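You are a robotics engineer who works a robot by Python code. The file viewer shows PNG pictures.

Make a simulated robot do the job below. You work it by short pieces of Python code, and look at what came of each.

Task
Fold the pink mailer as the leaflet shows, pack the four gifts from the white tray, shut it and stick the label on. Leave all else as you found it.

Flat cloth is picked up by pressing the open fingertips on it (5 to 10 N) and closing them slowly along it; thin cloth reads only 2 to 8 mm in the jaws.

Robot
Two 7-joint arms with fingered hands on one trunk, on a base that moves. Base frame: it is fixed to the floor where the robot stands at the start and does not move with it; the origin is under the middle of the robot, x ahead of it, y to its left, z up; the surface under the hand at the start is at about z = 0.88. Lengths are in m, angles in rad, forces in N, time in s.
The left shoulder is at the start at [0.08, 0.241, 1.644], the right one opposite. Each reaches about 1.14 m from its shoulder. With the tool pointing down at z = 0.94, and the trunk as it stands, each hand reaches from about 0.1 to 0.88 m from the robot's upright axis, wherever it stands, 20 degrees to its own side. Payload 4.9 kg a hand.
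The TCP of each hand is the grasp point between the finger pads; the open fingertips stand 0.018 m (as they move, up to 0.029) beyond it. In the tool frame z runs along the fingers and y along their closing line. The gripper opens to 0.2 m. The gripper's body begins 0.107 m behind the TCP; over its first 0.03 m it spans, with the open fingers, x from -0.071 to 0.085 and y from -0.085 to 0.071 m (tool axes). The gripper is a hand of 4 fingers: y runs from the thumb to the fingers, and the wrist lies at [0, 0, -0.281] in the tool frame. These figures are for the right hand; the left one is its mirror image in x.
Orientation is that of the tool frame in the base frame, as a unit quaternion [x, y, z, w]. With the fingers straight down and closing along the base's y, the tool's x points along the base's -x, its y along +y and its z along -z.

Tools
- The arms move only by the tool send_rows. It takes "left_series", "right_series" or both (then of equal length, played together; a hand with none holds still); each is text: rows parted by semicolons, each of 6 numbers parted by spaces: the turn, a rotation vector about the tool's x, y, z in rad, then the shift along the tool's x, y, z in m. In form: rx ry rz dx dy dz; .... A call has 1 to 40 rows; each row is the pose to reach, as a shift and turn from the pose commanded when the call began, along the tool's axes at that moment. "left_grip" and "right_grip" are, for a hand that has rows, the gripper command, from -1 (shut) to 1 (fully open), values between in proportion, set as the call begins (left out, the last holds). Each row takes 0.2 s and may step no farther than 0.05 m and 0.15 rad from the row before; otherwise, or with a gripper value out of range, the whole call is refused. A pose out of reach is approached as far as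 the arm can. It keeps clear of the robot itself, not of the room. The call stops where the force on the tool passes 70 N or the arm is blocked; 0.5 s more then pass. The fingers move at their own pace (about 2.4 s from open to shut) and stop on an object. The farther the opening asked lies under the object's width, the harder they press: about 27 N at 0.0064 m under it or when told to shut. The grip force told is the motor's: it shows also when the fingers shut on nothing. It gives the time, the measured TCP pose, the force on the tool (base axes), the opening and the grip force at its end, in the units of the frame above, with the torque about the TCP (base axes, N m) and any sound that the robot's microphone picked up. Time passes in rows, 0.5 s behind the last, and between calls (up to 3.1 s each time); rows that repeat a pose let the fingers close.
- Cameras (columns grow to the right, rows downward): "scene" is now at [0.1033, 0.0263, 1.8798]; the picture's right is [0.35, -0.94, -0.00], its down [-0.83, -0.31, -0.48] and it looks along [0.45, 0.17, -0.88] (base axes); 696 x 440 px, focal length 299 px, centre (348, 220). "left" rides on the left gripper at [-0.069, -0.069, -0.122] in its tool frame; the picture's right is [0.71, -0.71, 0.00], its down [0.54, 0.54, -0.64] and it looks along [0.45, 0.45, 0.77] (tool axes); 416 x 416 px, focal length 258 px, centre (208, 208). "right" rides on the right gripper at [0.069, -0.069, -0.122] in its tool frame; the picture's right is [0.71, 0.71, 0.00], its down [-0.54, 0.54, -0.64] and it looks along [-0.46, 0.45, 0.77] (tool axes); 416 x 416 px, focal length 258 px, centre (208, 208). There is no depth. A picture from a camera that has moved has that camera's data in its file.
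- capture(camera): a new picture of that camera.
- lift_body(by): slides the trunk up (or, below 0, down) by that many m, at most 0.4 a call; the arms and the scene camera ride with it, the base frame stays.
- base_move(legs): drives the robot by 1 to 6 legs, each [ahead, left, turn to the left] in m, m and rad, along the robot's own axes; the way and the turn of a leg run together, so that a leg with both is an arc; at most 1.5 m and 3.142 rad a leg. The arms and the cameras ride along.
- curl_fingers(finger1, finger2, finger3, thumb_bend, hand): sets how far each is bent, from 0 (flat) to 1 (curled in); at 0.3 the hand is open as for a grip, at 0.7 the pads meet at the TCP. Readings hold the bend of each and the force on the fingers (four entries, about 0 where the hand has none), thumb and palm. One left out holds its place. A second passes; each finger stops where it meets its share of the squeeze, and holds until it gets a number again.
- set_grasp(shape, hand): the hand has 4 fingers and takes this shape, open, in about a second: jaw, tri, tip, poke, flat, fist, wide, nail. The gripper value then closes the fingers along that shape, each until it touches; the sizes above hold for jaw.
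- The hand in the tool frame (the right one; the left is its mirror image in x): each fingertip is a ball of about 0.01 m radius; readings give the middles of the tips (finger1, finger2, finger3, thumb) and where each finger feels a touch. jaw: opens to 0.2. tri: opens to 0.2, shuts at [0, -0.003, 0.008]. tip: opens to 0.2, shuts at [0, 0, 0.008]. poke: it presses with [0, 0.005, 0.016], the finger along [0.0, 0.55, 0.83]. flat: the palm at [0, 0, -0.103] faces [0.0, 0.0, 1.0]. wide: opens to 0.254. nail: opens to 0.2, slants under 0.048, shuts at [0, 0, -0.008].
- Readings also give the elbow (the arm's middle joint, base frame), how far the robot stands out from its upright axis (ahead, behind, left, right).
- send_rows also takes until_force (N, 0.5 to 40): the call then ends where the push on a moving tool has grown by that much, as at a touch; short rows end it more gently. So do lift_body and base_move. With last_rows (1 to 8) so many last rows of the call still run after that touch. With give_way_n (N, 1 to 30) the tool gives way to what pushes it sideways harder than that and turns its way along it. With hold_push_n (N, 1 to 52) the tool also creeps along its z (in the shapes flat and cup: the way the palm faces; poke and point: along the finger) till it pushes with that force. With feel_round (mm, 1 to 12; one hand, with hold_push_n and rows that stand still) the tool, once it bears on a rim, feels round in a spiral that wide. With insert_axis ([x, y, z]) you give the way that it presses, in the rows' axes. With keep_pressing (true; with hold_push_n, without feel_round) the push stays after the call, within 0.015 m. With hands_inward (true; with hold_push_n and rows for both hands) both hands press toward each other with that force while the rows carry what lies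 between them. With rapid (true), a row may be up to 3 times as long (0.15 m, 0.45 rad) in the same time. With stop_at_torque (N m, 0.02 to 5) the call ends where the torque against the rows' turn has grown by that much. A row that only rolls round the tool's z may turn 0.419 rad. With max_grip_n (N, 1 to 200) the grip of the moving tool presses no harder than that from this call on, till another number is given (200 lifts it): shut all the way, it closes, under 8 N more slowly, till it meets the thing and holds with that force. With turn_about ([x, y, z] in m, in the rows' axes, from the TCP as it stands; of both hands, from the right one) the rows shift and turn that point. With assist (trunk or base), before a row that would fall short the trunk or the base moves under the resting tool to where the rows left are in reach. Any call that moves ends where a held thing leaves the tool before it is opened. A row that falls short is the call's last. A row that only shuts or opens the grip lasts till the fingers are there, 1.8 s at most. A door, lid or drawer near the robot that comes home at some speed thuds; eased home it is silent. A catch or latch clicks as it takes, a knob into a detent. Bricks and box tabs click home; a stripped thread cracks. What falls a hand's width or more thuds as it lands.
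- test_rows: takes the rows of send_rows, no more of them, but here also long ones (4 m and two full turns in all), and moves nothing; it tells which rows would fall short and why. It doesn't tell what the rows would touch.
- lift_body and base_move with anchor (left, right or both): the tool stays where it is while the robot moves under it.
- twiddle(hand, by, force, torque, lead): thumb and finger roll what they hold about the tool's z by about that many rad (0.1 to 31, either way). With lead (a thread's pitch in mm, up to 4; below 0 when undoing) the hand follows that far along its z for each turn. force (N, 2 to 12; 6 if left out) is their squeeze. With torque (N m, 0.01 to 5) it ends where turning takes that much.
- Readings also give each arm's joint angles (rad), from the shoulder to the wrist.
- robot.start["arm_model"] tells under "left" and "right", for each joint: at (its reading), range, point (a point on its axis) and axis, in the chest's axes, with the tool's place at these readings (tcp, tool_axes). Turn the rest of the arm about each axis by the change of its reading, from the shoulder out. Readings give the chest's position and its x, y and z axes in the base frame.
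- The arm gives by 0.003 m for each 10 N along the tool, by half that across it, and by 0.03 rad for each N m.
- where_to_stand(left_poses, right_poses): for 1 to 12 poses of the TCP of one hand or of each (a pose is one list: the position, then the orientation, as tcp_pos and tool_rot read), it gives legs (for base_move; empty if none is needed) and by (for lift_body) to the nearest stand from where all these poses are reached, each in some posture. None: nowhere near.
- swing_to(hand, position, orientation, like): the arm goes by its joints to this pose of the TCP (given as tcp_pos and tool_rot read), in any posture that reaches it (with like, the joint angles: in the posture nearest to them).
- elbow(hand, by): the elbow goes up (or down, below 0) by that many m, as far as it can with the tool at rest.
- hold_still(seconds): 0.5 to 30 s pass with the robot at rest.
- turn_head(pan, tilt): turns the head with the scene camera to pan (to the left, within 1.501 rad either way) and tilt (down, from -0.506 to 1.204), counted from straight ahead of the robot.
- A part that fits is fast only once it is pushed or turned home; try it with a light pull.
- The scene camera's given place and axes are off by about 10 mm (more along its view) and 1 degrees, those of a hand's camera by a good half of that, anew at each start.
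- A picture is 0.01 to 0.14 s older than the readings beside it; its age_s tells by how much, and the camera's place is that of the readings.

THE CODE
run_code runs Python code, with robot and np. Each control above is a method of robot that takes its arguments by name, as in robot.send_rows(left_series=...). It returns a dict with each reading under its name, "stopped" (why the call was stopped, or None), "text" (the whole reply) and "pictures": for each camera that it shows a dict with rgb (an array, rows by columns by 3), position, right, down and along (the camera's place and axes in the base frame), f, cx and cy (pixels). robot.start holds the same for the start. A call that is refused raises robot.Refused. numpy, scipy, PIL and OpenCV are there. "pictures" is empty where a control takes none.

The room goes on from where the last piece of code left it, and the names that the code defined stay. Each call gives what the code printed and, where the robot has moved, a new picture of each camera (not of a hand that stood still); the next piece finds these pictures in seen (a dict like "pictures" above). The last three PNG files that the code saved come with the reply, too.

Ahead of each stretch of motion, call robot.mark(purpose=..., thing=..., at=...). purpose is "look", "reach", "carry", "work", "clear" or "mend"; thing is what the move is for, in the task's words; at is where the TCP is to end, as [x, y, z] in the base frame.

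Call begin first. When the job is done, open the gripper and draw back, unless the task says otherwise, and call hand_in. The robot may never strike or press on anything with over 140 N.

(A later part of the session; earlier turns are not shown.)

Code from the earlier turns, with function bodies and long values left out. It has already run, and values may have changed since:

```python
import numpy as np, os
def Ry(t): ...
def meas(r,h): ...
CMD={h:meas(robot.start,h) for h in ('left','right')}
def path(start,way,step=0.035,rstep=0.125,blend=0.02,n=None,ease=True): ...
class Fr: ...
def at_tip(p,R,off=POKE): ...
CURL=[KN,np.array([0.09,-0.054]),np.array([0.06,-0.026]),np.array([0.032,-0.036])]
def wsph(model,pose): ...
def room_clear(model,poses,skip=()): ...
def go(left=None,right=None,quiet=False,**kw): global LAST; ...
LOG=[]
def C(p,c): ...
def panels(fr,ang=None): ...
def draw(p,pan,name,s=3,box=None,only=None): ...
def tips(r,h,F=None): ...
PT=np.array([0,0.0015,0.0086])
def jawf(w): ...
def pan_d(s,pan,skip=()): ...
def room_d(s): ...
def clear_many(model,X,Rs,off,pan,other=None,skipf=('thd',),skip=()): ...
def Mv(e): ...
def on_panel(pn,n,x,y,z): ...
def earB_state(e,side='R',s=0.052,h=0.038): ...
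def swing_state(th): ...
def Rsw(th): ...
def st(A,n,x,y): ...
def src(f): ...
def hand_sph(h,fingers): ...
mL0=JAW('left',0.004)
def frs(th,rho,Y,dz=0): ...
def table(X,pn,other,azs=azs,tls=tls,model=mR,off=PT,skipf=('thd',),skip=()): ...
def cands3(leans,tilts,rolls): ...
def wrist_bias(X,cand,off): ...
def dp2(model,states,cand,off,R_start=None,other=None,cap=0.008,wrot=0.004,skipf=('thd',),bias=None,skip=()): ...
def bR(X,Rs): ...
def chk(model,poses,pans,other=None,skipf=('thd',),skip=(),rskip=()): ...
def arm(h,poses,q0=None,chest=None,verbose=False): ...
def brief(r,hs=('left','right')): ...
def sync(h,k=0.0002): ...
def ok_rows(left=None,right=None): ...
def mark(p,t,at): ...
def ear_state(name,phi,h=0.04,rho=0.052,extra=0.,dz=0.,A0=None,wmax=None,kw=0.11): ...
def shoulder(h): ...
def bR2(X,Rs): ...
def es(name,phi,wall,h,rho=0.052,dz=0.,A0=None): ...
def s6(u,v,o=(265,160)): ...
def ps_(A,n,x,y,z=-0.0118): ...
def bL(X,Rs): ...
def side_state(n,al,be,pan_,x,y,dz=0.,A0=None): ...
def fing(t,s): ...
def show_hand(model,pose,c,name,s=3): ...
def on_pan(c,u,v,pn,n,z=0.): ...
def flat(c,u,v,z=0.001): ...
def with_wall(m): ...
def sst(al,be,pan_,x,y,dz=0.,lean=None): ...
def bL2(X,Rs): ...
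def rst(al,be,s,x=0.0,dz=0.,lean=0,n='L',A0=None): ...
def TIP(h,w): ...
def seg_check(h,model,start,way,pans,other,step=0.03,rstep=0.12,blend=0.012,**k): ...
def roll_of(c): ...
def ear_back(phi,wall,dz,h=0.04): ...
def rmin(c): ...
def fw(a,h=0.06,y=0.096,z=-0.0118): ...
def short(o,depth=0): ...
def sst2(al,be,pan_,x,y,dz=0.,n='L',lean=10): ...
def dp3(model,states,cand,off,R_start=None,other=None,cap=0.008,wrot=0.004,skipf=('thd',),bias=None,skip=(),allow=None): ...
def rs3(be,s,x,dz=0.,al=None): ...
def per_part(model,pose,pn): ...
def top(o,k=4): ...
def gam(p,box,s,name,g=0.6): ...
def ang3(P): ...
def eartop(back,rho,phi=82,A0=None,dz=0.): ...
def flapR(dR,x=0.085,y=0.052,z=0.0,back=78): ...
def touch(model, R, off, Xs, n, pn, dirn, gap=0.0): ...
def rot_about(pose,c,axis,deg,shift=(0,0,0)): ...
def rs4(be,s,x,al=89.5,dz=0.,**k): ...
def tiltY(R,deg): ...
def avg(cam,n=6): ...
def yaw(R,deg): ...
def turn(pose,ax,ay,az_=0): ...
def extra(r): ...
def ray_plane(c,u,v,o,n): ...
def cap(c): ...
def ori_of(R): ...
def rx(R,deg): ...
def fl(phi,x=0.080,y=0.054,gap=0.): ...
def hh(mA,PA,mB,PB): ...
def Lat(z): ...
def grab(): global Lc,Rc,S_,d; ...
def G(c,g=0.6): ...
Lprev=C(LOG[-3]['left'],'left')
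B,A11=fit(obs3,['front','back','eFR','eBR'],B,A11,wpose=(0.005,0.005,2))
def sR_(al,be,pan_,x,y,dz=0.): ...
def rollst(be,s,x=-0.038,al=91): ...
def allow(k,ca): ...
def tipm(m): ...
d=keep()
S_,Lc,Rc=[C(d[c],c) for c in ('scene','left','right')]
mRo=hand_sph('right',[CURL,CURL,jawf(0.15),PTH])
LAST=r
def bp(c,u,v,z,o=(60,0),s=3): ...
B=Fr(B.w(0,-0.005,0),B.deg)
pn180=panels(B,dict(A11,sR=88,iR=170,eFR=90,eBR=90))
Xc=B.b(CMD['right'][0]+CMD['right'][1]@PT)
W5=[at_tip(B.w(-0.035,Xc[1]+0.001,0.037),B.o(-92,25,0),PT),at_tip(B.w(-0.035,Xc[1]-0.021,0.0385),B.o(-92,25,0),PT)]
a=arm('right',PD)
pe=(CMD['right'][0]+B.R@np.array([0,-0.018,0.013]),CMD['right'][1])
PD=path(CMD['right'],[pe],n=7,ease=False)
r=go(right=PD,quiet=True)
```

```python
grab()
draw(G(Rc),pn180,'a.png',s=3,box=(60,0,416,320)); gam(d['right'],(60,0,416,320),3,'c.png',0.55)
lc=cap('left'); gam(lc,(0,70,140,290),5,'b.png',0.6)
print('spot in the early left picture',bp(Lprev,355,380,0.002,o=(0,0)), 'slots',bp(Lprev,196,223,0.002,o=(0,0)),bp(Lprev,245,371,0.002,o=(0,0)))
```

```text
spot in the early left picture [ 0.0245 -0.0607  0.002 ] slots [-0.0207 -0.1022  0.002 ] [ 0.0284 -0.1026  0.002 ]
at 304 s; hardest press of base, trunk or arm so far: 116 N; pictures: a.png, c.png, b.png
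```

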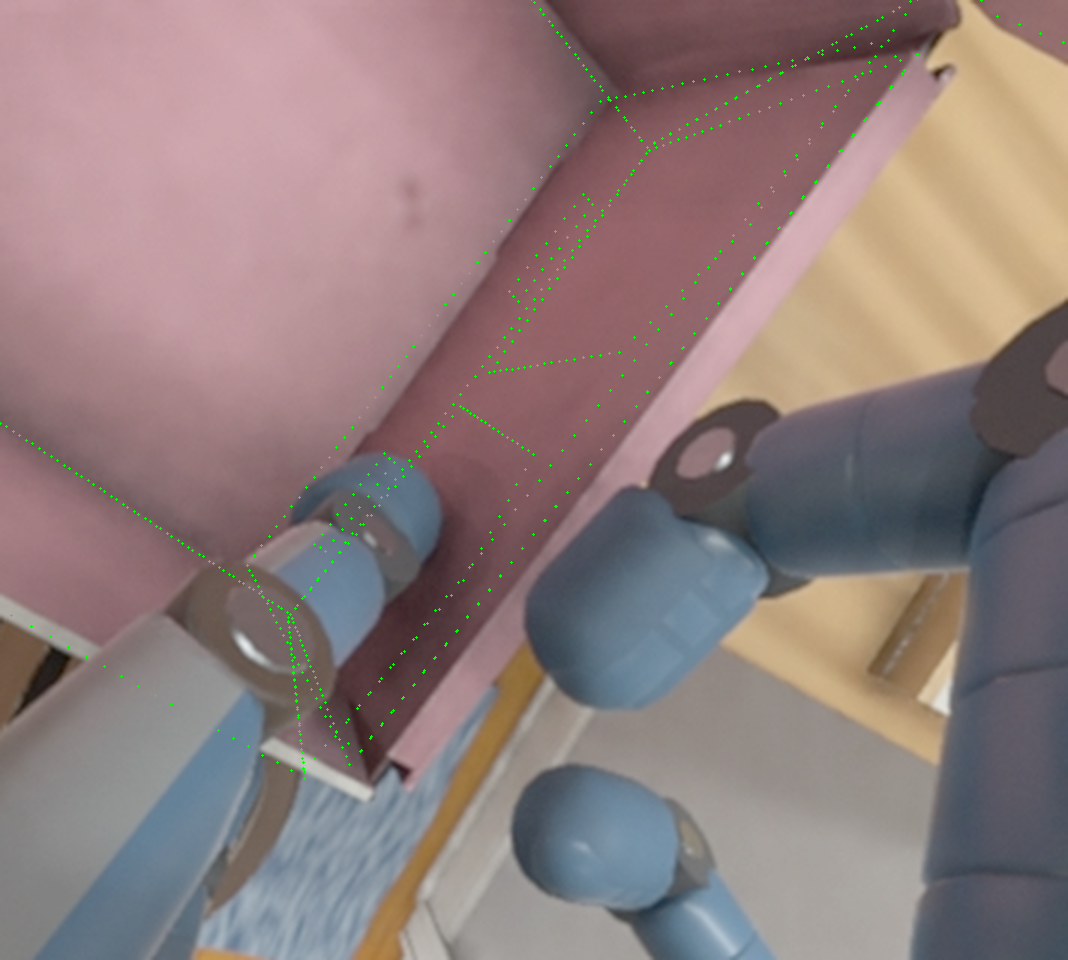

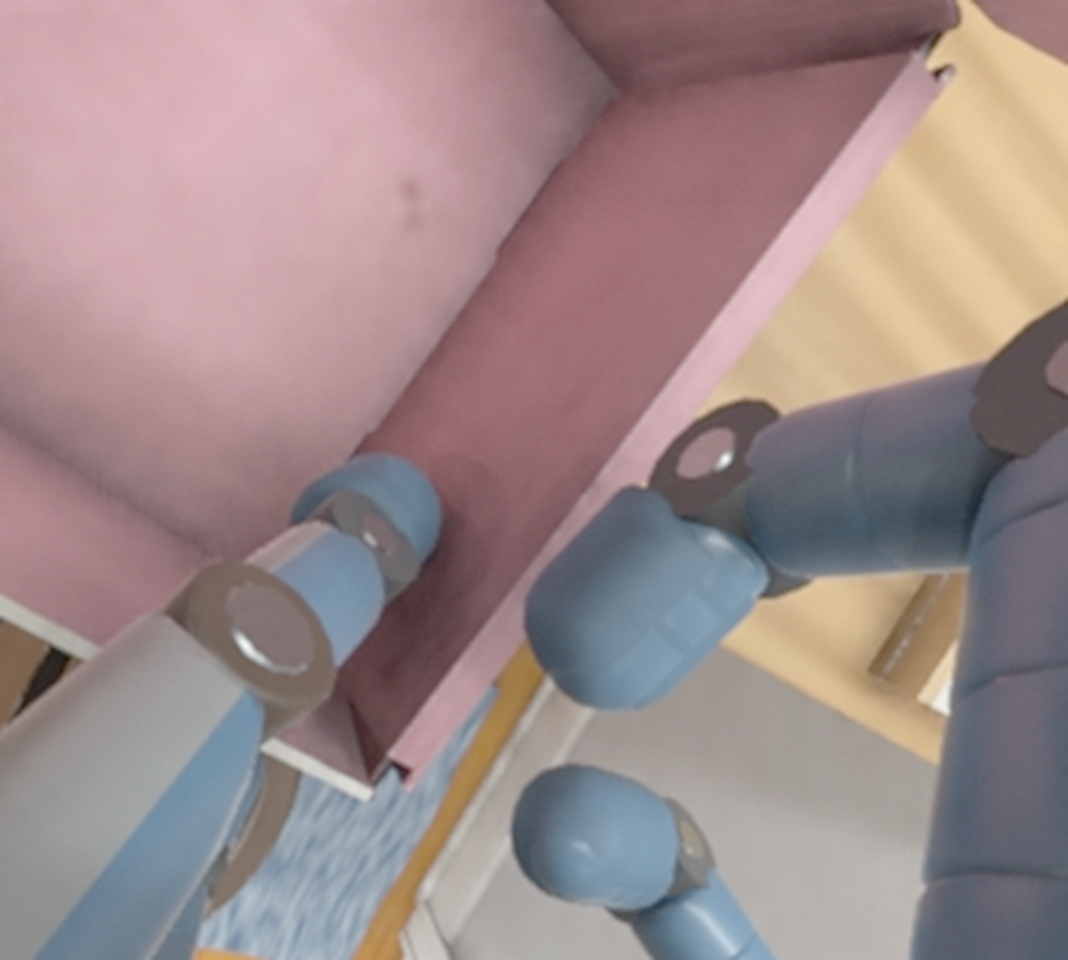

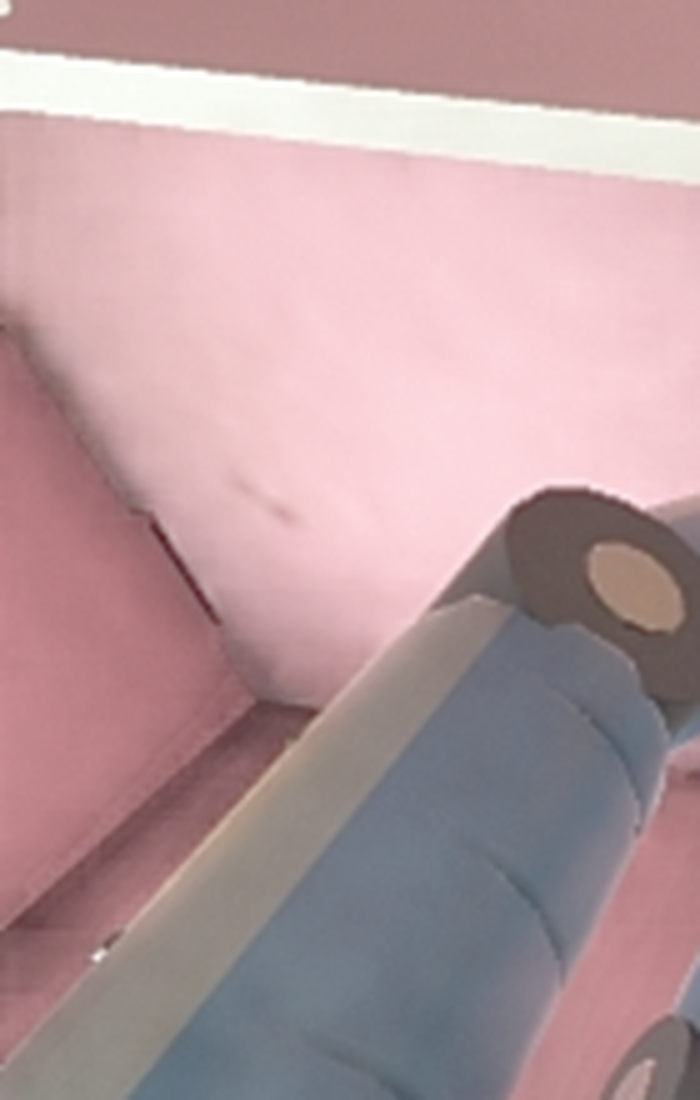

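```python
print('spot',bp(Rc,412,200,0.002),'tab',bp(Rc,497,255,0.002),bp(Rc,560,165,0.002),bp(Rc,365,437,0.002),'back corner',bp(Rc,618,95,0.002))
print('rim inner',bp(Rc,920,55,0.082),bp(Rc,388,755,0.082),'rim outer',bp(Rc,953,72,0.081),bp(Rc,410,785,0.081),'front wall corner',bp(Rc,368,797,0.077),'back wall corner',bp(Rc,958,22,0.077))
Ln=C(lc,'left')
print('spot',bp(Ln,262,500,0.002,o=(0,70),s=5),'tab',bp(Ln,150,517,0.002,o=(0,70),s=5),bp(Ln,220,620,0.002,o=(0,70),s=5))
for k in (-3,-4,-5):
    print(LOG[k]['r']['time'])
# how the left side looked when its tabs were over the slots
gam(LOG[54]['left'],(0,0,416,320),3,'a.png',0.55); gam(LOG[53]['left'],(0,0,416,320),3,'b.png',0.55)
```

```text
spot [ 0.0241 -0.0788  0.002 ] tab [ 0.0295 -0.1025  0.002 ] [ 0.0553 -0.1014  0.002 ] [-0.0259 -0.1039  0.002 ] back corner [ 0.0766 -0.1023  0.002 ]
rim inner [ 0.0741 -0.1196  0.082 ] [-0.0696 -0.124   0.082 ] rim outer [ 0.0783 -0.1268  0.081 ] [-0.0727 -0.1321  0.081 ] front wall corner [-0.0802 -0.129   0.077 ] back wall corner [ 0.0867 -0.1238  0.077 ]
spot [ 0.0279 -0.0739  0.002 ] tab [ 0.0362 -0.0963  0.002 ] [ 0.0589 -0.0949  0.002 ]
298.5
297.2
294.9
at 304 s; hardest press of base, trunk or arm so far: 116 N; pictures: a.png, b.png
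```

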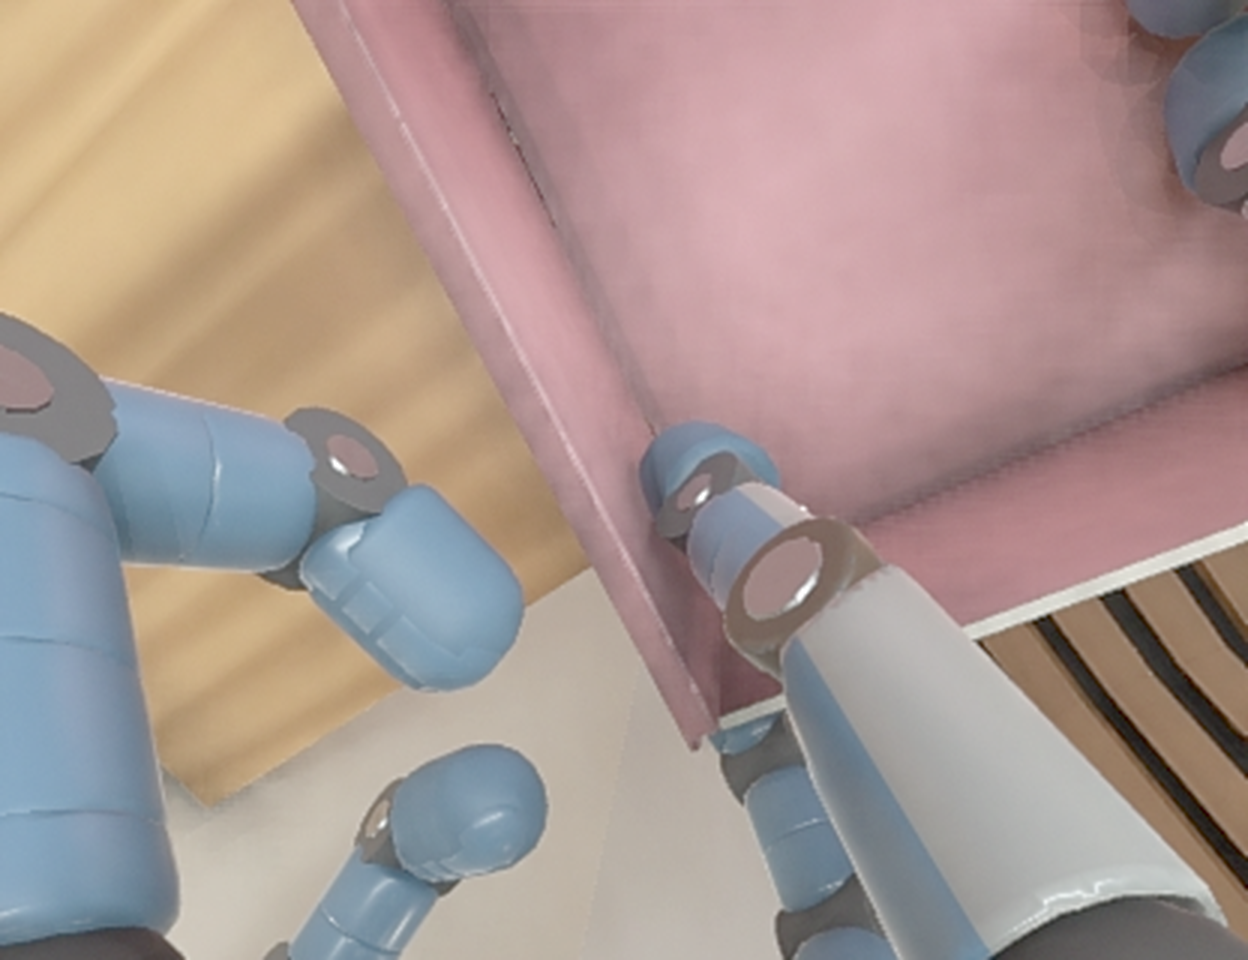

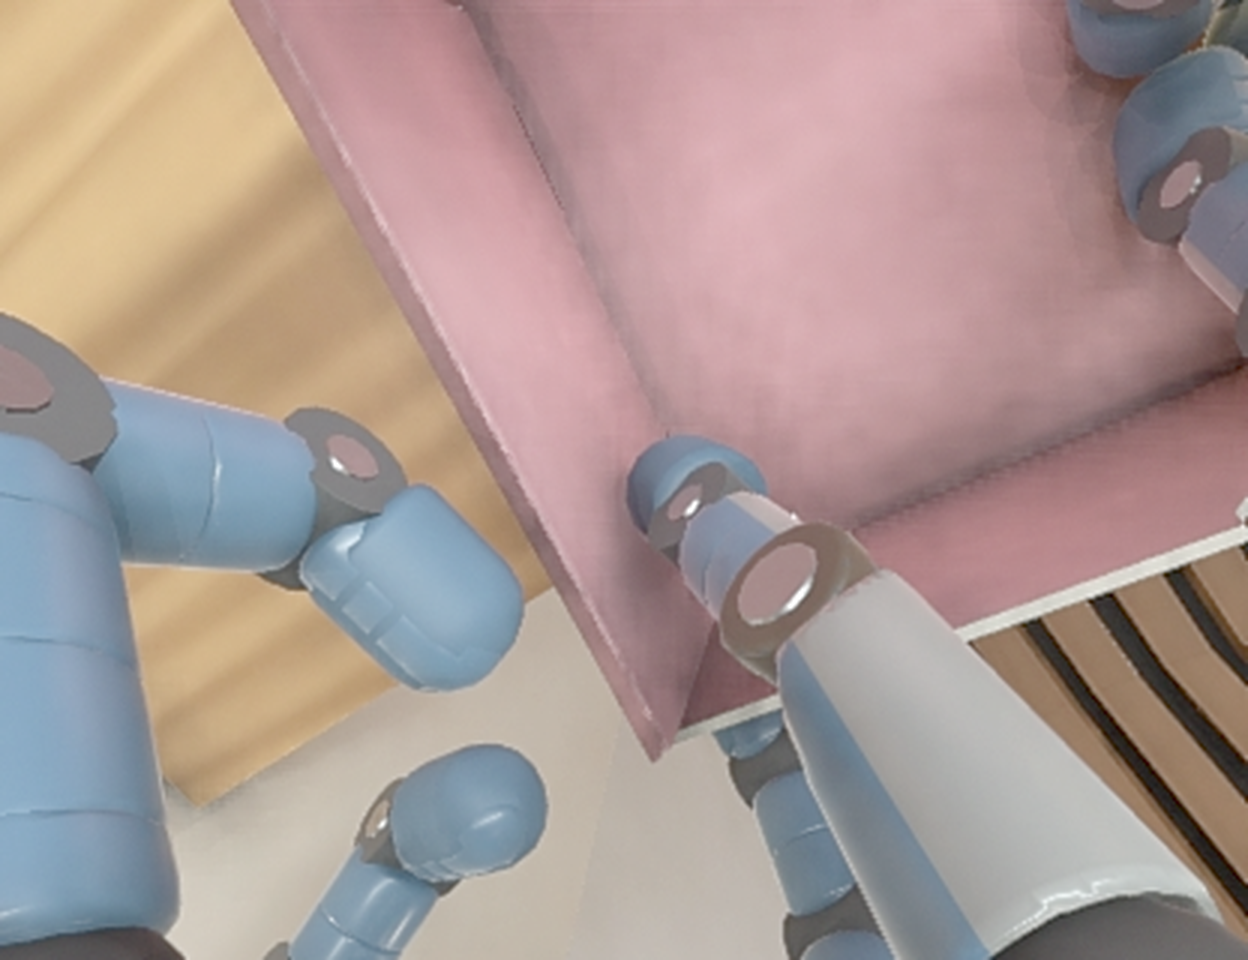

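```python
gam(d['right'],(330,0,400,55),14,'a.png',0.55); gam(d['right'],(150,215,220,280),14,'b.png',0.55); gam(lc,(0,120,75,240),9,'c.png',0.7)
print(LAST['right_moment'],LAST['right_force'])
print([l for l in LAST['text'].split('\n') if l.startswith('right')])
```

```text
[0.16, -0.02, 0.06] [1.7, 11.9, -3.6]
['right_tcp_pos: [0.4546, 0.0104, 0.9433]', 'right_tool_rot: [0.975, -0.043, 0.218, -0.004]', 'right_force: [1.7, 11.9, -3.6]', 'right_moment: [0.16, -0.02, 0.06]', 'right_grip_width: 0.05', 'right_grip_force: 5.1', 'right_shape: fingers', 'right_bend: [0.75, 0.75, 0.42, 0.78]', 'right_finger forces: [0.0, 0.0, 0.1, 0.1, 10.4, 0.0]', 'right_fingertips: [[0.0331, -0.0002, -0.0386], [0.0003, 0.0357, -0.0393], [-0.0804, -0.0002, 0.0078], [-0.0006, -0.0148, 0.0149]]', 'right_touch: [-, -, -, [0.0001, -0.0081, 0.0161]]', 'right_joint angles: [-0.703, -0.201, -0.061, 1.676, -0.346, -1.175, 2.506]', 'right_elbow: [0.0436, -0.27, 1.2806]', "right joints allow a turn about the tool's z of: [0.524, -5.76]"]
at 304 s; hardest press of base, trunk or arm so far: 116 N; pictures: a.png, b.png, c.png
```

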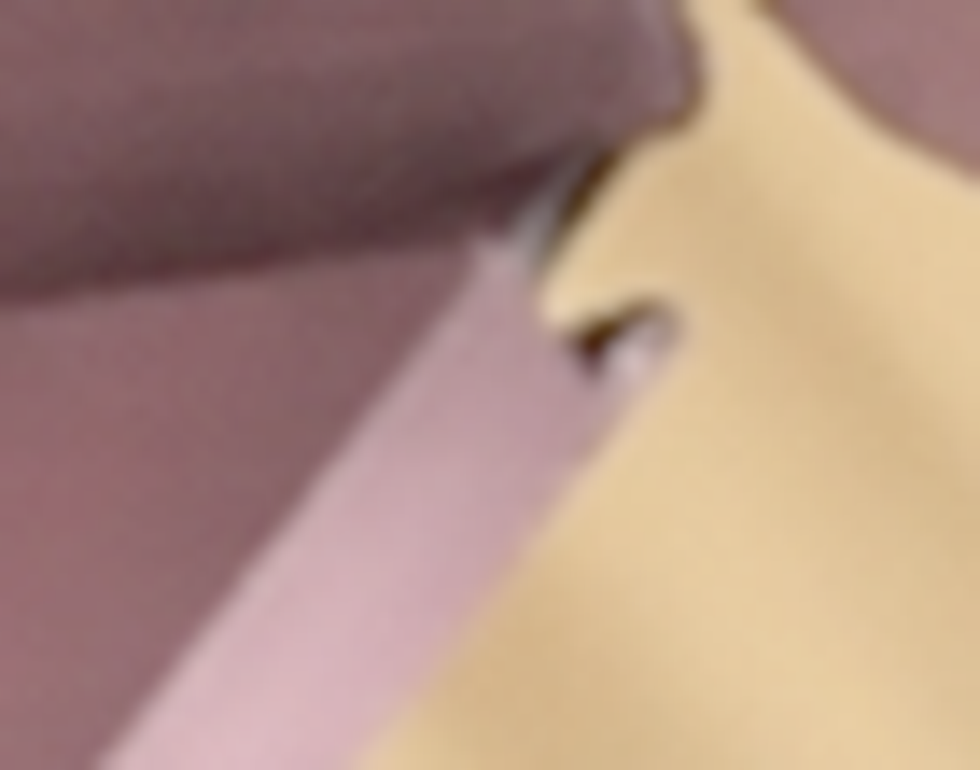

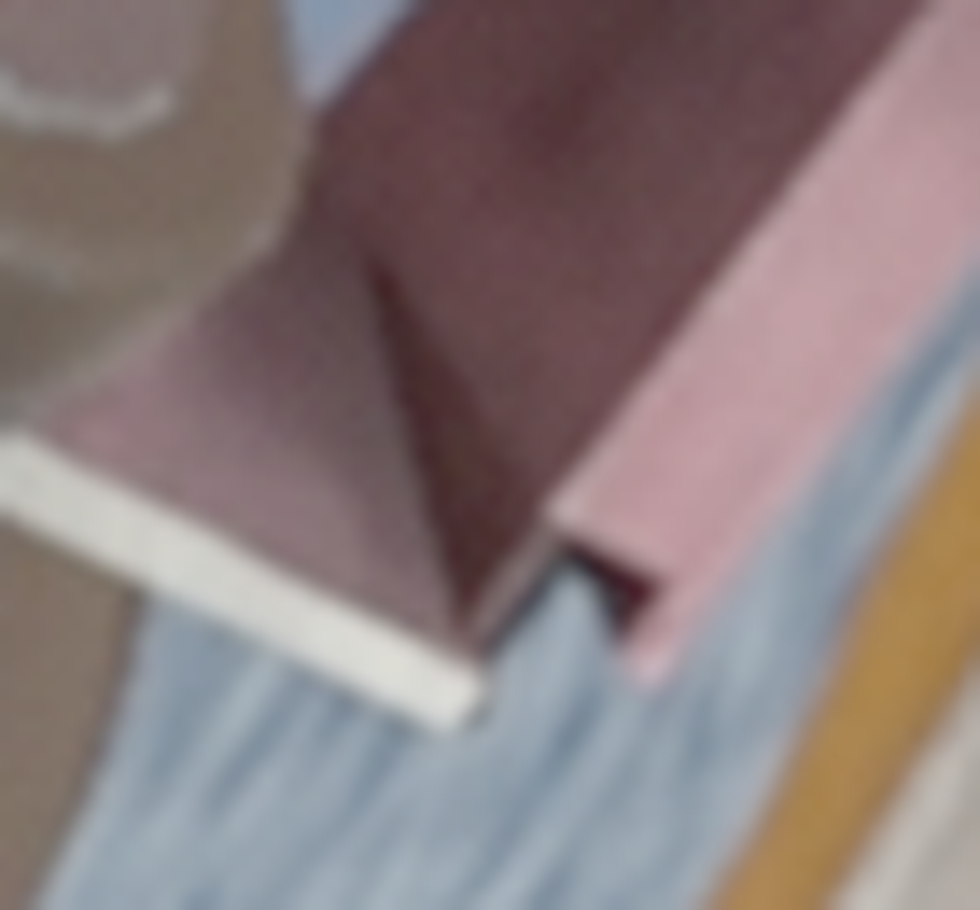

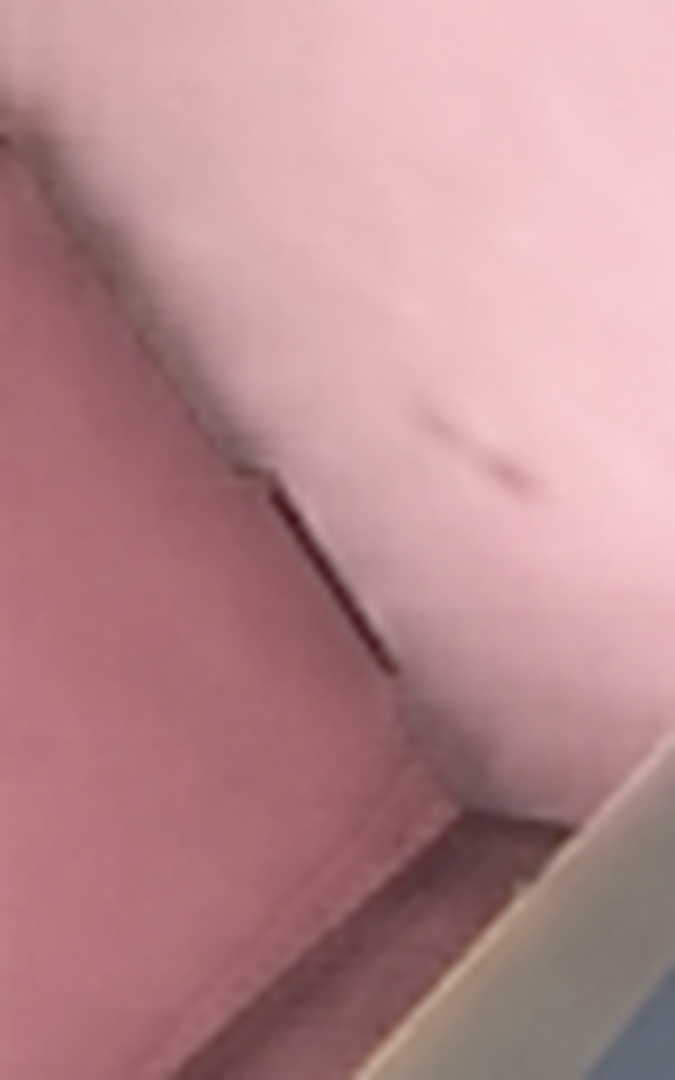

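```python
B=Fr(B.w(0.0035,-0.0095,0),B.deg+1.5)
print('spot',bp(Rc,412,200,0.002),'tab',bp(Rc,497,255,0.002),bp(Rc,365,437,0.002),'corners',bp(Rc,368,797,0.077),bp(Rc,958,22,0.077),'rim',bp(Rc,920,55,0.081),bp(Rc,388,755,0.081))
A12=dict(A11,sR=89,iR=167,eFR=90,eBR=90,back=84); pnA=panels(B,A12); pnB=panels(B,dict(A12,sR=90,iR=180))
draw(G(Rc),pnA,'a.png',s=3,box=(60,0,416,320)); draw(G(Ln),pnA,'b.png',s=2)
print(tips(LAST,'right',B).round(4),tips(LAST,'left',B).round(4))
Lm=meas(LAST,'left'); othL=wsph(mL0,Lm); print(top(per_part(mL0,Lm,pnA),8))
TD=np.array([0,-0.015,0.015])
THD=[np.array([0.055,-0.131]),np.array([0.045,-0.048]),np.array([0.028,-0.008]),np.array([0.015,0.015])]
mR2=hand_sph('right',[CURL,jawf(0.13),jawf(0.14),THD])
out=[]
for a_ in (-95,-88,-80,-72,-64,-56):
  for t in (15,20,25,30,35):
    for l in (-45,-30,-15,0,15):
        R=B.o(a_,t,l); cs=[chk(mR2,[at_tip(B.w(-0.035,y,z),R,TD)],p_,othL,skipf=('thd','thm'),rskip=()) for y,z,p_ in ((-0.087,0.018,pnA),(-0.102,0.022,pnB))]
        out.append((min(cs[0]['pan'][0],cs[1]['pan'][0],min(c['other'] for c in cs)-0.006),(a_,t,l),[c['pan'][:3] for c in cs],min(c['other'] for c in cs)))
for o in sorted(out,reverse=True)[:12]: print(o)
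```

```text
spot [ 0.0188 -0.0698  0.002 ] tab [ 0.0236 -0.0937  0.002 ] [-0.0318 -0.0936  0.002 ] corners [-0.0868 -0.1173  0.077 ] [ 0.0802 -0.1165  0.077 ] rim [ 0.0685 -0.1125  0.081 ] [-0.0764 -0.1131  0.081 ]
[[-0.0342 -0.1117  0.111 ]
 [-0.066  -0.1456  0.0967]
 [-0.117  -0.105   0.0208]
 [-0.0412 -0.0951  0.0487]] [[0.0002 0.0441 0.0143]
 [0.0179 0.045  0.0159]
 [0.0159 0.0615 0.0144]
 [0.0008 0.0606 0.0133]]
[(('iL', 'f3'), -0.0023), (('rL', 'f3'), -0.0023), (('iL', 'thp'), -0.0012), (('rL', 'thp'), -0.0012), (('base', 'f3'), 0.0022), (('base', 'f1'), 0.003), (('sL', 'f3'), 0.0036), (('sL', 'thp'), 0.0041)]
(-0.0006, (-56, 15, 15), [(0.0013, 'front', 'thp'), (-0.0006, 'rR', 'f1d')], 0.013)
(-0.002, (-64, 20, 0), [(-0.002, 'front', 'thp'), (-0.0016, 'rR', 'f1d')], 0.008)
(-0.002, (-64, 15, 0), [(0.0044, 'front', 'thp'), (-0.0017, 'iR', 'f1d')], 0.004)
(-0.003, (-56, 15, 0), [(0.0008, 'front', 'thp'), (0.0012, 'front', 'thp')], 0.003)
(-0.0037, (-56, 20, 15), [(-0.0037, 'front', 'thp'), (-0.0033, 'front', 'thp')], 0.021)
(-0.0044, (-80, 25, -15), [(-0.0009, 'front', 'thp'), (-0.0044, 'rR', 'f1d')], 0.002)
(-0.0053, (-56, 20, 0), [(-0.0053, 'front', 'thp'), (-0.0038, 'front', 'thp')], 0.007)
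(-0.0055, (-64, 15, 15), [(0.0049, 'front', 'thp'), (-0.0055, 'rR', 'f1d')], 0.015)
(-0.0058, (-72, 25, 0), [(-0.0048, 'front', 'thp'), (-0.0058, 'iR', 'f1d')], 0.016)
(-0.0061, (-80, 20, -15), [(0.0057, 'front', 'thp'), (-0.0061, 'rR', 'f1d')], 0.004)
(-0.0063, (-72, 20, 0), [(0.0018, 'front', 'thp'), (-0.0063, 'iR', 'f1d')], 0.011)
(-0.0065, (-64, 20, 15), [(-0.0002, 'front', 'thp'), (-0.0065, 'iR', 'f1d')], 0.021)
at 304 s; hardest press of base, trunk or arm so far: 116 N; pictures: a.png, b.png
```

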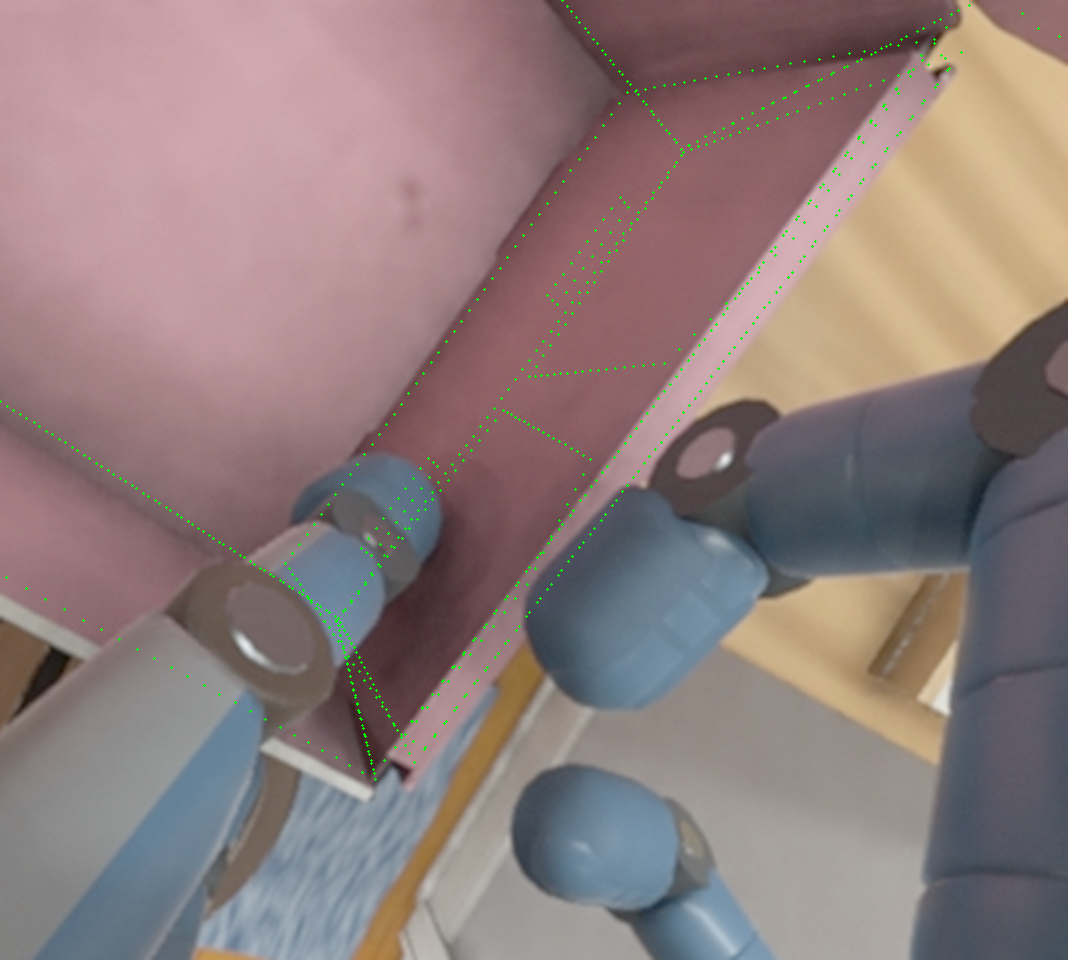

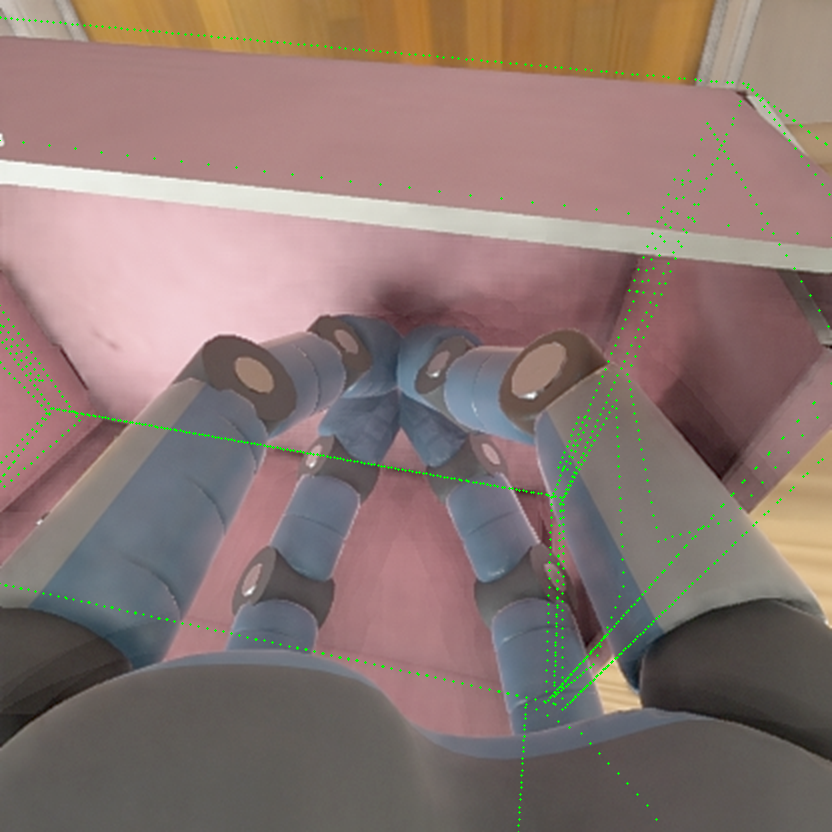

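```python
B=Fr(B.w(-0.001,0,0),B.deg); pnA=panels(B,A12); pnB=panels(B,dict(A12,sR=90,iR=180))
cand=[(a_,t,l) for a_ in range(-100,-19,8) for t in (5,10,15,20,25,30,35) for l in (-60,-45,-30,-15,0,15,30,45)]
Rs=np.array([B.o(*c) for c in cand])
for w3,w2 in ((0.14,0.13),(0.19,0.13),(0.19,0.19)):
  m=hand_sph('right',[CURL,jawf(w2),jawf(w3),THD])
  for z0 in (0.017,0.024):
    best=[]
    for x in (-0.045,-0.035,-0.025,-0.015):
        c1=clear_many(m,B.w(x,-0.087-0.25*(z0-0.017),z0),Rs,TD,pnA,othL,skipf=('thd','thm')); c2=clear_many(m,B.w(x,-0.102,z0+0.004),Rs,TD,pnB,othL,skipf=('thd','thm'))
        c=np.minimum(c1,c2); i=c.argmax(); best.append((round(c[i],4),x,cand[i]))
    print(w3,w2,z0,best)
```

```text
0.14 0.13 0.017 [(np.float64(0.0051), -0.045, (-36, 35, 0)), (np.float64(0.0037), -0.035, (-44, 10, 45)), (np.float64(0.0059), -0.025, (-36, 10, 30)), (np.float64(0.0053), -0.015, (-44, 20, 15))]
0.14 0.13 0.024 [(np.float64(0.0046), -0.045, (-28, 35, 15)), (np.float64(0.0045), -0.035, (-44, 10, 30)), (np.float64(0.0077), -0.025, (-36, 10, 30)), (np.float64(0.0074), -0.015, (-36, 20, 15))]
0.19 0.13 0.017 [(np.float64(0.0051), -0.045, (-36, 35, 0)), (np.float64(0.0037), -0.035, (-44, 10, 45)), (np.float64(0.0059), -0.025, (-36, 10, 30)), (np.float64(0.0053), -0.015, (-44, 20, 15))]
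0.19 0.13 0.024 [(np.float64(0.0046), -0.045, (-28, 35, 15)), (np.float64(0.0045), -0.035, (-44, 10, 30)), (np.float64(0.0077), -0.025, (-36, 10, 30)), (np.float64(0.0074), -0.015, (-36, 20, 15))]
0.19 0.19 0.017 [(np.float64(0.007), -0.045, (-28, 35, 0)), (np.float64(0.0037), -0.035, (-44, 10, 45)), (np.float64(0.0059), -0.025, (-36, 10, 30)), (np.float64(0.0053), -0.015, (-44, 20, 15))]
0.19 0.19 0.024 [(np.float64(0.0063), -0.045, (-28, 35, 0)), (np.float64(0.0056), -0.035, (-28, 5, 45)), (np.float64(0.0077), -0.025, (-36, 10, 30)), (np.float64(0.0074), -0.015, (-36, 20, 15))]
at 304 s; hardest press of base, trunk or arm so far: 116 N; pictures: none, as the robot has not moved
```

```python
T0=np.array([0,-0.003,0.010])
TH0=[np.array([0.055,-0.131]),np.array([0.036,-0.050]),np.array([0.017,-0.012]),np.array([0.003,0.010])]
mR3=hand_sph('right',[CURL,jawf(0.13),jawf(0.14),TH0]); mR4=hand_sph('right',[CURL,jawf(0.13),jawf(0.14),THD])
e0=at_tip(B.w(-0.040,-0.095,0.050),CMD['right'][1],T0); print((e0[0]-CMD['right'][0]).round(4),top(per_part(hand_sph('right',[CURL,CURL,jawf(0.14),TH0]),e0,pnA),4))
RL=B.o(-38,13,25)
W6=[at_tip(B.w(-0.030,-0.094,0.046),B.o(-62,18,15),T0),at_tip(B.w(-0.024,-0.091,0.032),B.o(-42,14,25),T0),at_tip(B.w(-0.022,-0.0875,0.017),RL,T0)]
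dd=path(e0,W6,step=0.003,rstep=0.03,blend=0.004)
print(chk(mR3,dd,pnA,othL,skipf=('thd','thm')),arm('right',dd))
pe=at_tip(B.w(-0.022,-0.102,0.021),RL,TD); print(top(per_part(mR4,pe,pnB),6),chk(mR4,[pe],pnB,othL)['other'],room_clear(mR4,[pe]))
pe=at_tip(B.w(-0.022,-0.102,0.021),RL,T0); print(top(per_part(mR3,pe,pnB),6))
```

```text
[ 0.0038  0.0169 -0.0042] [(('rR', 'f2'), 0.0035), (('sR', 'f2'), 0.0035), (('iR', 'f2'), 0.0078), (('eFR', 'f2'), 0.0082)]
{'pan': (0.0054, 'front', 'thp', 36), 'room': {'table': (0.007, 'thd', 36)}, 'other': 0.009} {'margin': (0.49, 7, 0), 'err': np.float64(0.0), 'wall': np.float64(0.355), 'furn': np.float64(0.252), 'q': array([-0.72, -0.05,  0.1 ,  1.49, -0.05, -1.22,  1.33])}
[(('iR', 'thm'), 0.0024), (('eFR', 'thm'), 0.0074), (('iR', 'thp'), 0.0076), (('rR', 'thp'), 0.0076), (('sR', 'thm'), 0.0084), (('iR', 'f1'), 0.0085)] 0.029 {'table': (0.011, 'thd', 0)}
[(('iR', 'thm'), 0.0031), (('front', 'thp'), 0.0073), (('eFR', 'thm'), 0.0081), (('sR', 'thm'), 0.0091), (('iR', 'thp'), 0.0098), (('rR', 'thp'), 0.0101)]
at 304 s; hardest press of base, trunk or arm so far: 116 N; pictures: none, as the robot has not moved
```

```python
RL=B.o(-38,14,33)
W6=[at_tip(B.w(-0.030,-0.094,0.046),B.o(-62,18,18),T0),at_tip(B.w(-0.024,-0.091,0.032),B.o(-42,14,30),T0),at_tip(B.w(-0.022,-0.0875,0.017),RL,T0)]
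dd=path(e0,W6,step=0.003,rstep=0.03,blend=0.004); print(chk(mR3,dd,pnA,othL,skipf=('thd','thm')))
mark('work','right inner wall (press out against the ears)',W6[-1][0])
r=go(right=path(CMD['right'],[e0],n=3),quiet=True); brief(r); assert not r['stopped']; print(r['right_fingertips'])
r=robot.curl_fingers(hand='right',finger2=0.44); LAST=r
r=robot.hold_still(seconds=1.0); LAST=r; print(r['right_fingertips'],r['right_finger forces'],r['stopped'])
assert r['right_fingertips'][1][1]>0.055
PD=path(CMD['right'],W6,step=0.008,rstep=0.11,blend=0.004); assert ok_rows(right=PD)
r=go(right=PD,quiet=True); brief(r); print(r['right_fingertips']); print(tips(r,'right',B).round(4))
```

```text
{'pan': (0.0056, 'front', 'thp', 36), 'room': {'table': (0.007, 'thd', 36)}, 'other': 0.015}
t 304.8 stopped None
  left [0.5135, 0.1748, 0.9033] F [-6.2, 0.0, 35.0] ff [0.1, 0.0, 25.7, 0.0, 26.1, 0.1] w 0.0005 q [-0.145, -0.113, 0.094, 1.541, 0.195, -1.274, -0.761] elb [0.0722, 0.2438, 1.275]
  right [0.4577, 0.0225, 0.9397] F [0.7, 2.7, -0.8] ff [0.0, 0.0, 0.0, 0.0, 2.5, 0.0] w 0.044 q [-0.707, -0.168, -0.079, 1.637, -0.36, -1.182, 2.532] elb [0.0519, -0.2602, 1.275]
[[0.0331, -0.0002, -0.0386], [0.0003, 0.0357, -0.0393], [-0.0804, -0.0002, 0.0078], [-0.0004, -0.0046, 0.0103]]
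[[0.0331, -0.0002, -0.0386], [-0.0002, 0.0476, -0.0095], [-0.0804, -0.0002, 0.0078], [-0.0004, -0.0046, 0.0103]] [0.0, 0.0, 0.1, 0.1, 2.4, 0.1] None
Traceback (most recent call last):
  File "code261", line 8, in <module>
    assert r['right_fingertips'][1][1]>0.055
           ^^^^^^^^^^^^^^^^^^^^^^^^^^^^^^^^^
AssertionError
at 307 s; hardest press of base, trunk or arm so far: 116 N; pictures: scene, right
```

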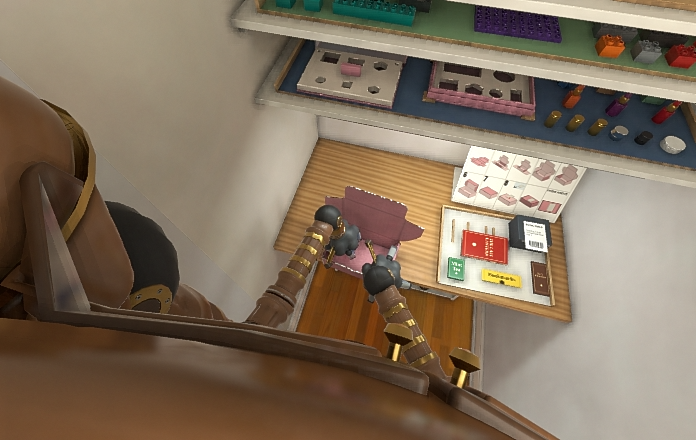

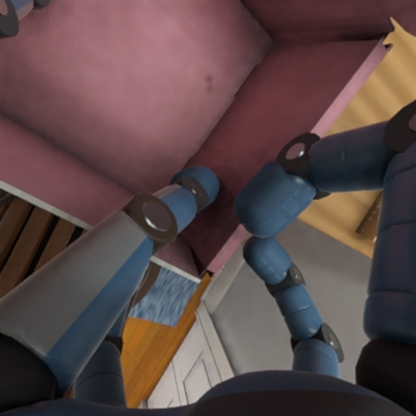

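```python
PD=path(CMD['right'],W6,step=0.008,rstep=0.09,blend=0.004); assert ok_rows(right=PD); print(len(PD))
r=go(right=PD,quiet=True); brief(r); print(r['right_fingertips']); print(tips(r,'right',B).round(4))
```

```text
13
t 310.0 stopped None
  left [0.5138, 0.1749, 0.9032] F [-6.6, 1.8, 36.6] ff [0.0, 0.0, 24.6, 0.0, 33.9, 0.0] w 0.0012 q [-0.145, -0.115, 0.096, 1.543, 0.201, -1.272, -0.764] elb [0.0697, 0.2467, 1.2727]
  right [0.4809, 0.0312, 0.9088] F [0.1, 4.3, 4.2] ff [0.0, 0.0, 0.0, 0.1, 5.6, 0.0] w 0.0429 q [-0.691, -0.068, 0.082, 1.51, -0.01, -1.197, 1.307] elb [0.0932, -0.2338, 1.2753]
[[0.0331, -0.0002, -0.0386], [0.0003, 0.0743, 0.0079], [-0.0804, -0.0002, 0.0078], [0.0, -0.0012, 0.0084]]
[[-0.0095 -0.0677  0.0725]
 [ 0.0386 -0.1332  0.0258]
 [-0.0673 -0.1492  0.0014]
 [-0.0203 -0.0865  0.0193]]
at 310 s; hardest press of base, trunk or arm so far: 116 N; pictures: scene, right
```

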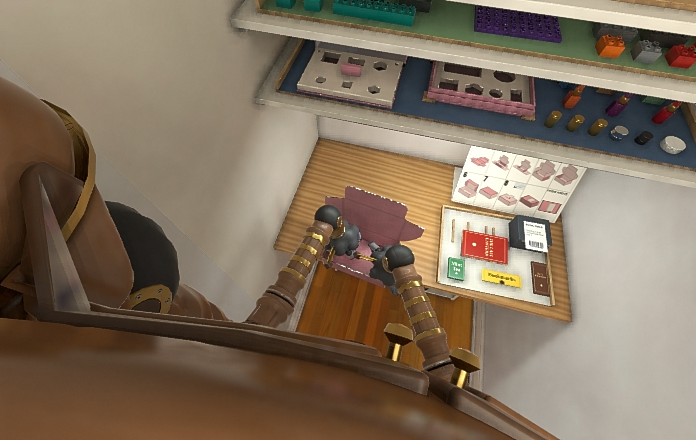

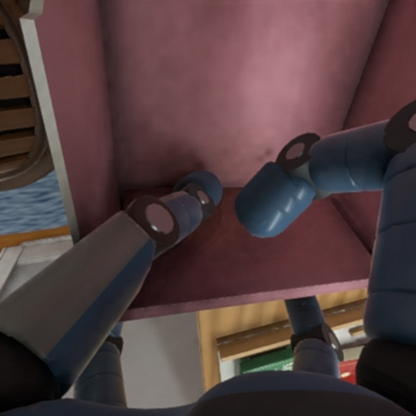

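```python
grab()
sync('left')
r=go(left=[CMD['left']]*2,quiet=True,hold_push_n=45,keep_pressing=True); brief(r,('left',)); assert not r['stopped']
c0=CMD['right']
W7=[(c0[0]+B.R@np.array([0,-0.010,0.007]),c0[1]),(c0[0]+B.R@np.array([0,-0.030,0.012]),c0[1])]
PD=path(c0,W7,step=0.003,blend=0.002,ease=False); print(len(PD))
r=go(right=PD,quiet=True,until_force=19); brief(r); extra(r); print(r['right_fingertips']); print(tips(r,'right',B).round(4))
```

```text
t 310.9 stopped None
  left [0.5149, 0.174, 0.9021] F [-4.9, -2.3, 41.2] ff [24.7, 0.0, 16.6, 0.0, 15.1, 0.1] w 0.0012 q [-0.145, -0.112, 0.094, 1.538, 0.201, -1.271, -0.763] elb [0.0752, 0.2464, 1.2725]
11
t 314.1 stopped stopped in row 11 (right hand): the force on the tool changed by as much as was asked; the commanded pose now lies on the row's line, as far along as the tool got
  left [0.5143, 0.175, 0.9026] F [-7.8, 0.9, 44.3] ff [0.1, 0.1, 32.8, 0.0, 40.0, 0.1] w 0.0005 q [-0.145, -0.113, 0.096, 1.543, 0.201, -1.271, -0.764] elb [0.0713, 0.2453, 1.275]
  right [0.4814, 0.0106, 0.9186] F [1.6, 9.7, -1.2] ff [0.0, 0.1, 0.1, 0.0, 9.2, 0.1] w 0.0463 q [-0.667, -0.099, 0.099, 1.562, 0.012, -1.211, 1.262] elb [0.0768, -0.2462, 1.2767]
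["stopped in row 11 (right hand): the force on the tool changed by as much as was asked; the commanded pose now lies on the row's line, as far along as the tool got"]
[[0.0331, -0.0002, -0.0386], [0.0003, 0.0743, 0.0079], [-0.0804, -0.0002, 0.0078], [-0.0002, -0.008, 0.0114]]
[[-0.0084 -0.0889  0.0826]
 [ 0.0397 -0.1538  0.0351]
 [-0.0662 -0.1694  0.0105]
 [-0.024  -0.1024  0.0256]]
at 314 s; hardest press of base, trunk or arm so far: 116 N; pictures: scene, right
```

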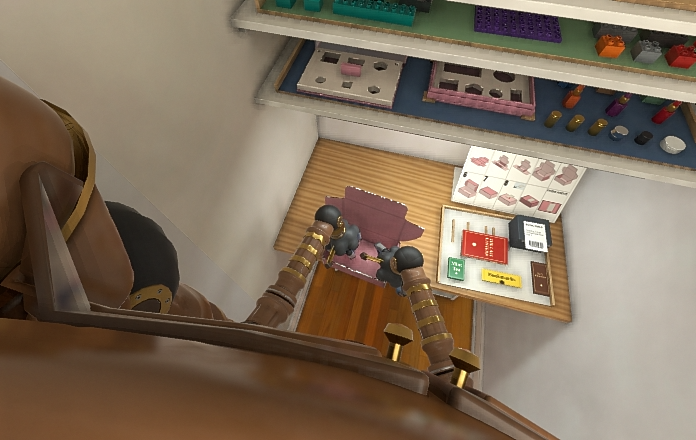

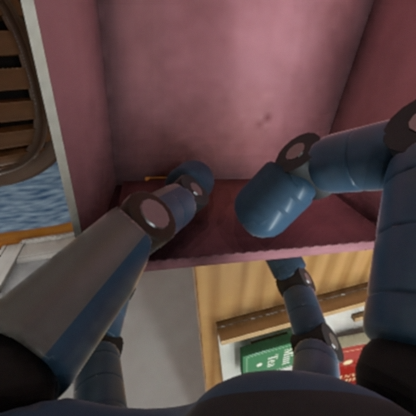

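```python
grab(); sync('right')
gam(d['right'],(80,100,380,290),4,'a.png',0.55); draw(G(Rc),pnB,'b.png',s=4,box=(80,100,380,290))
lc=cap('left'); gam(lc,(0,70,140,290),5,'c.png',0.6)
```

```text
at 314 s; hardest press of base, trunk or arm so far: 116 N; pictures: a.png, b.png, c.png
```

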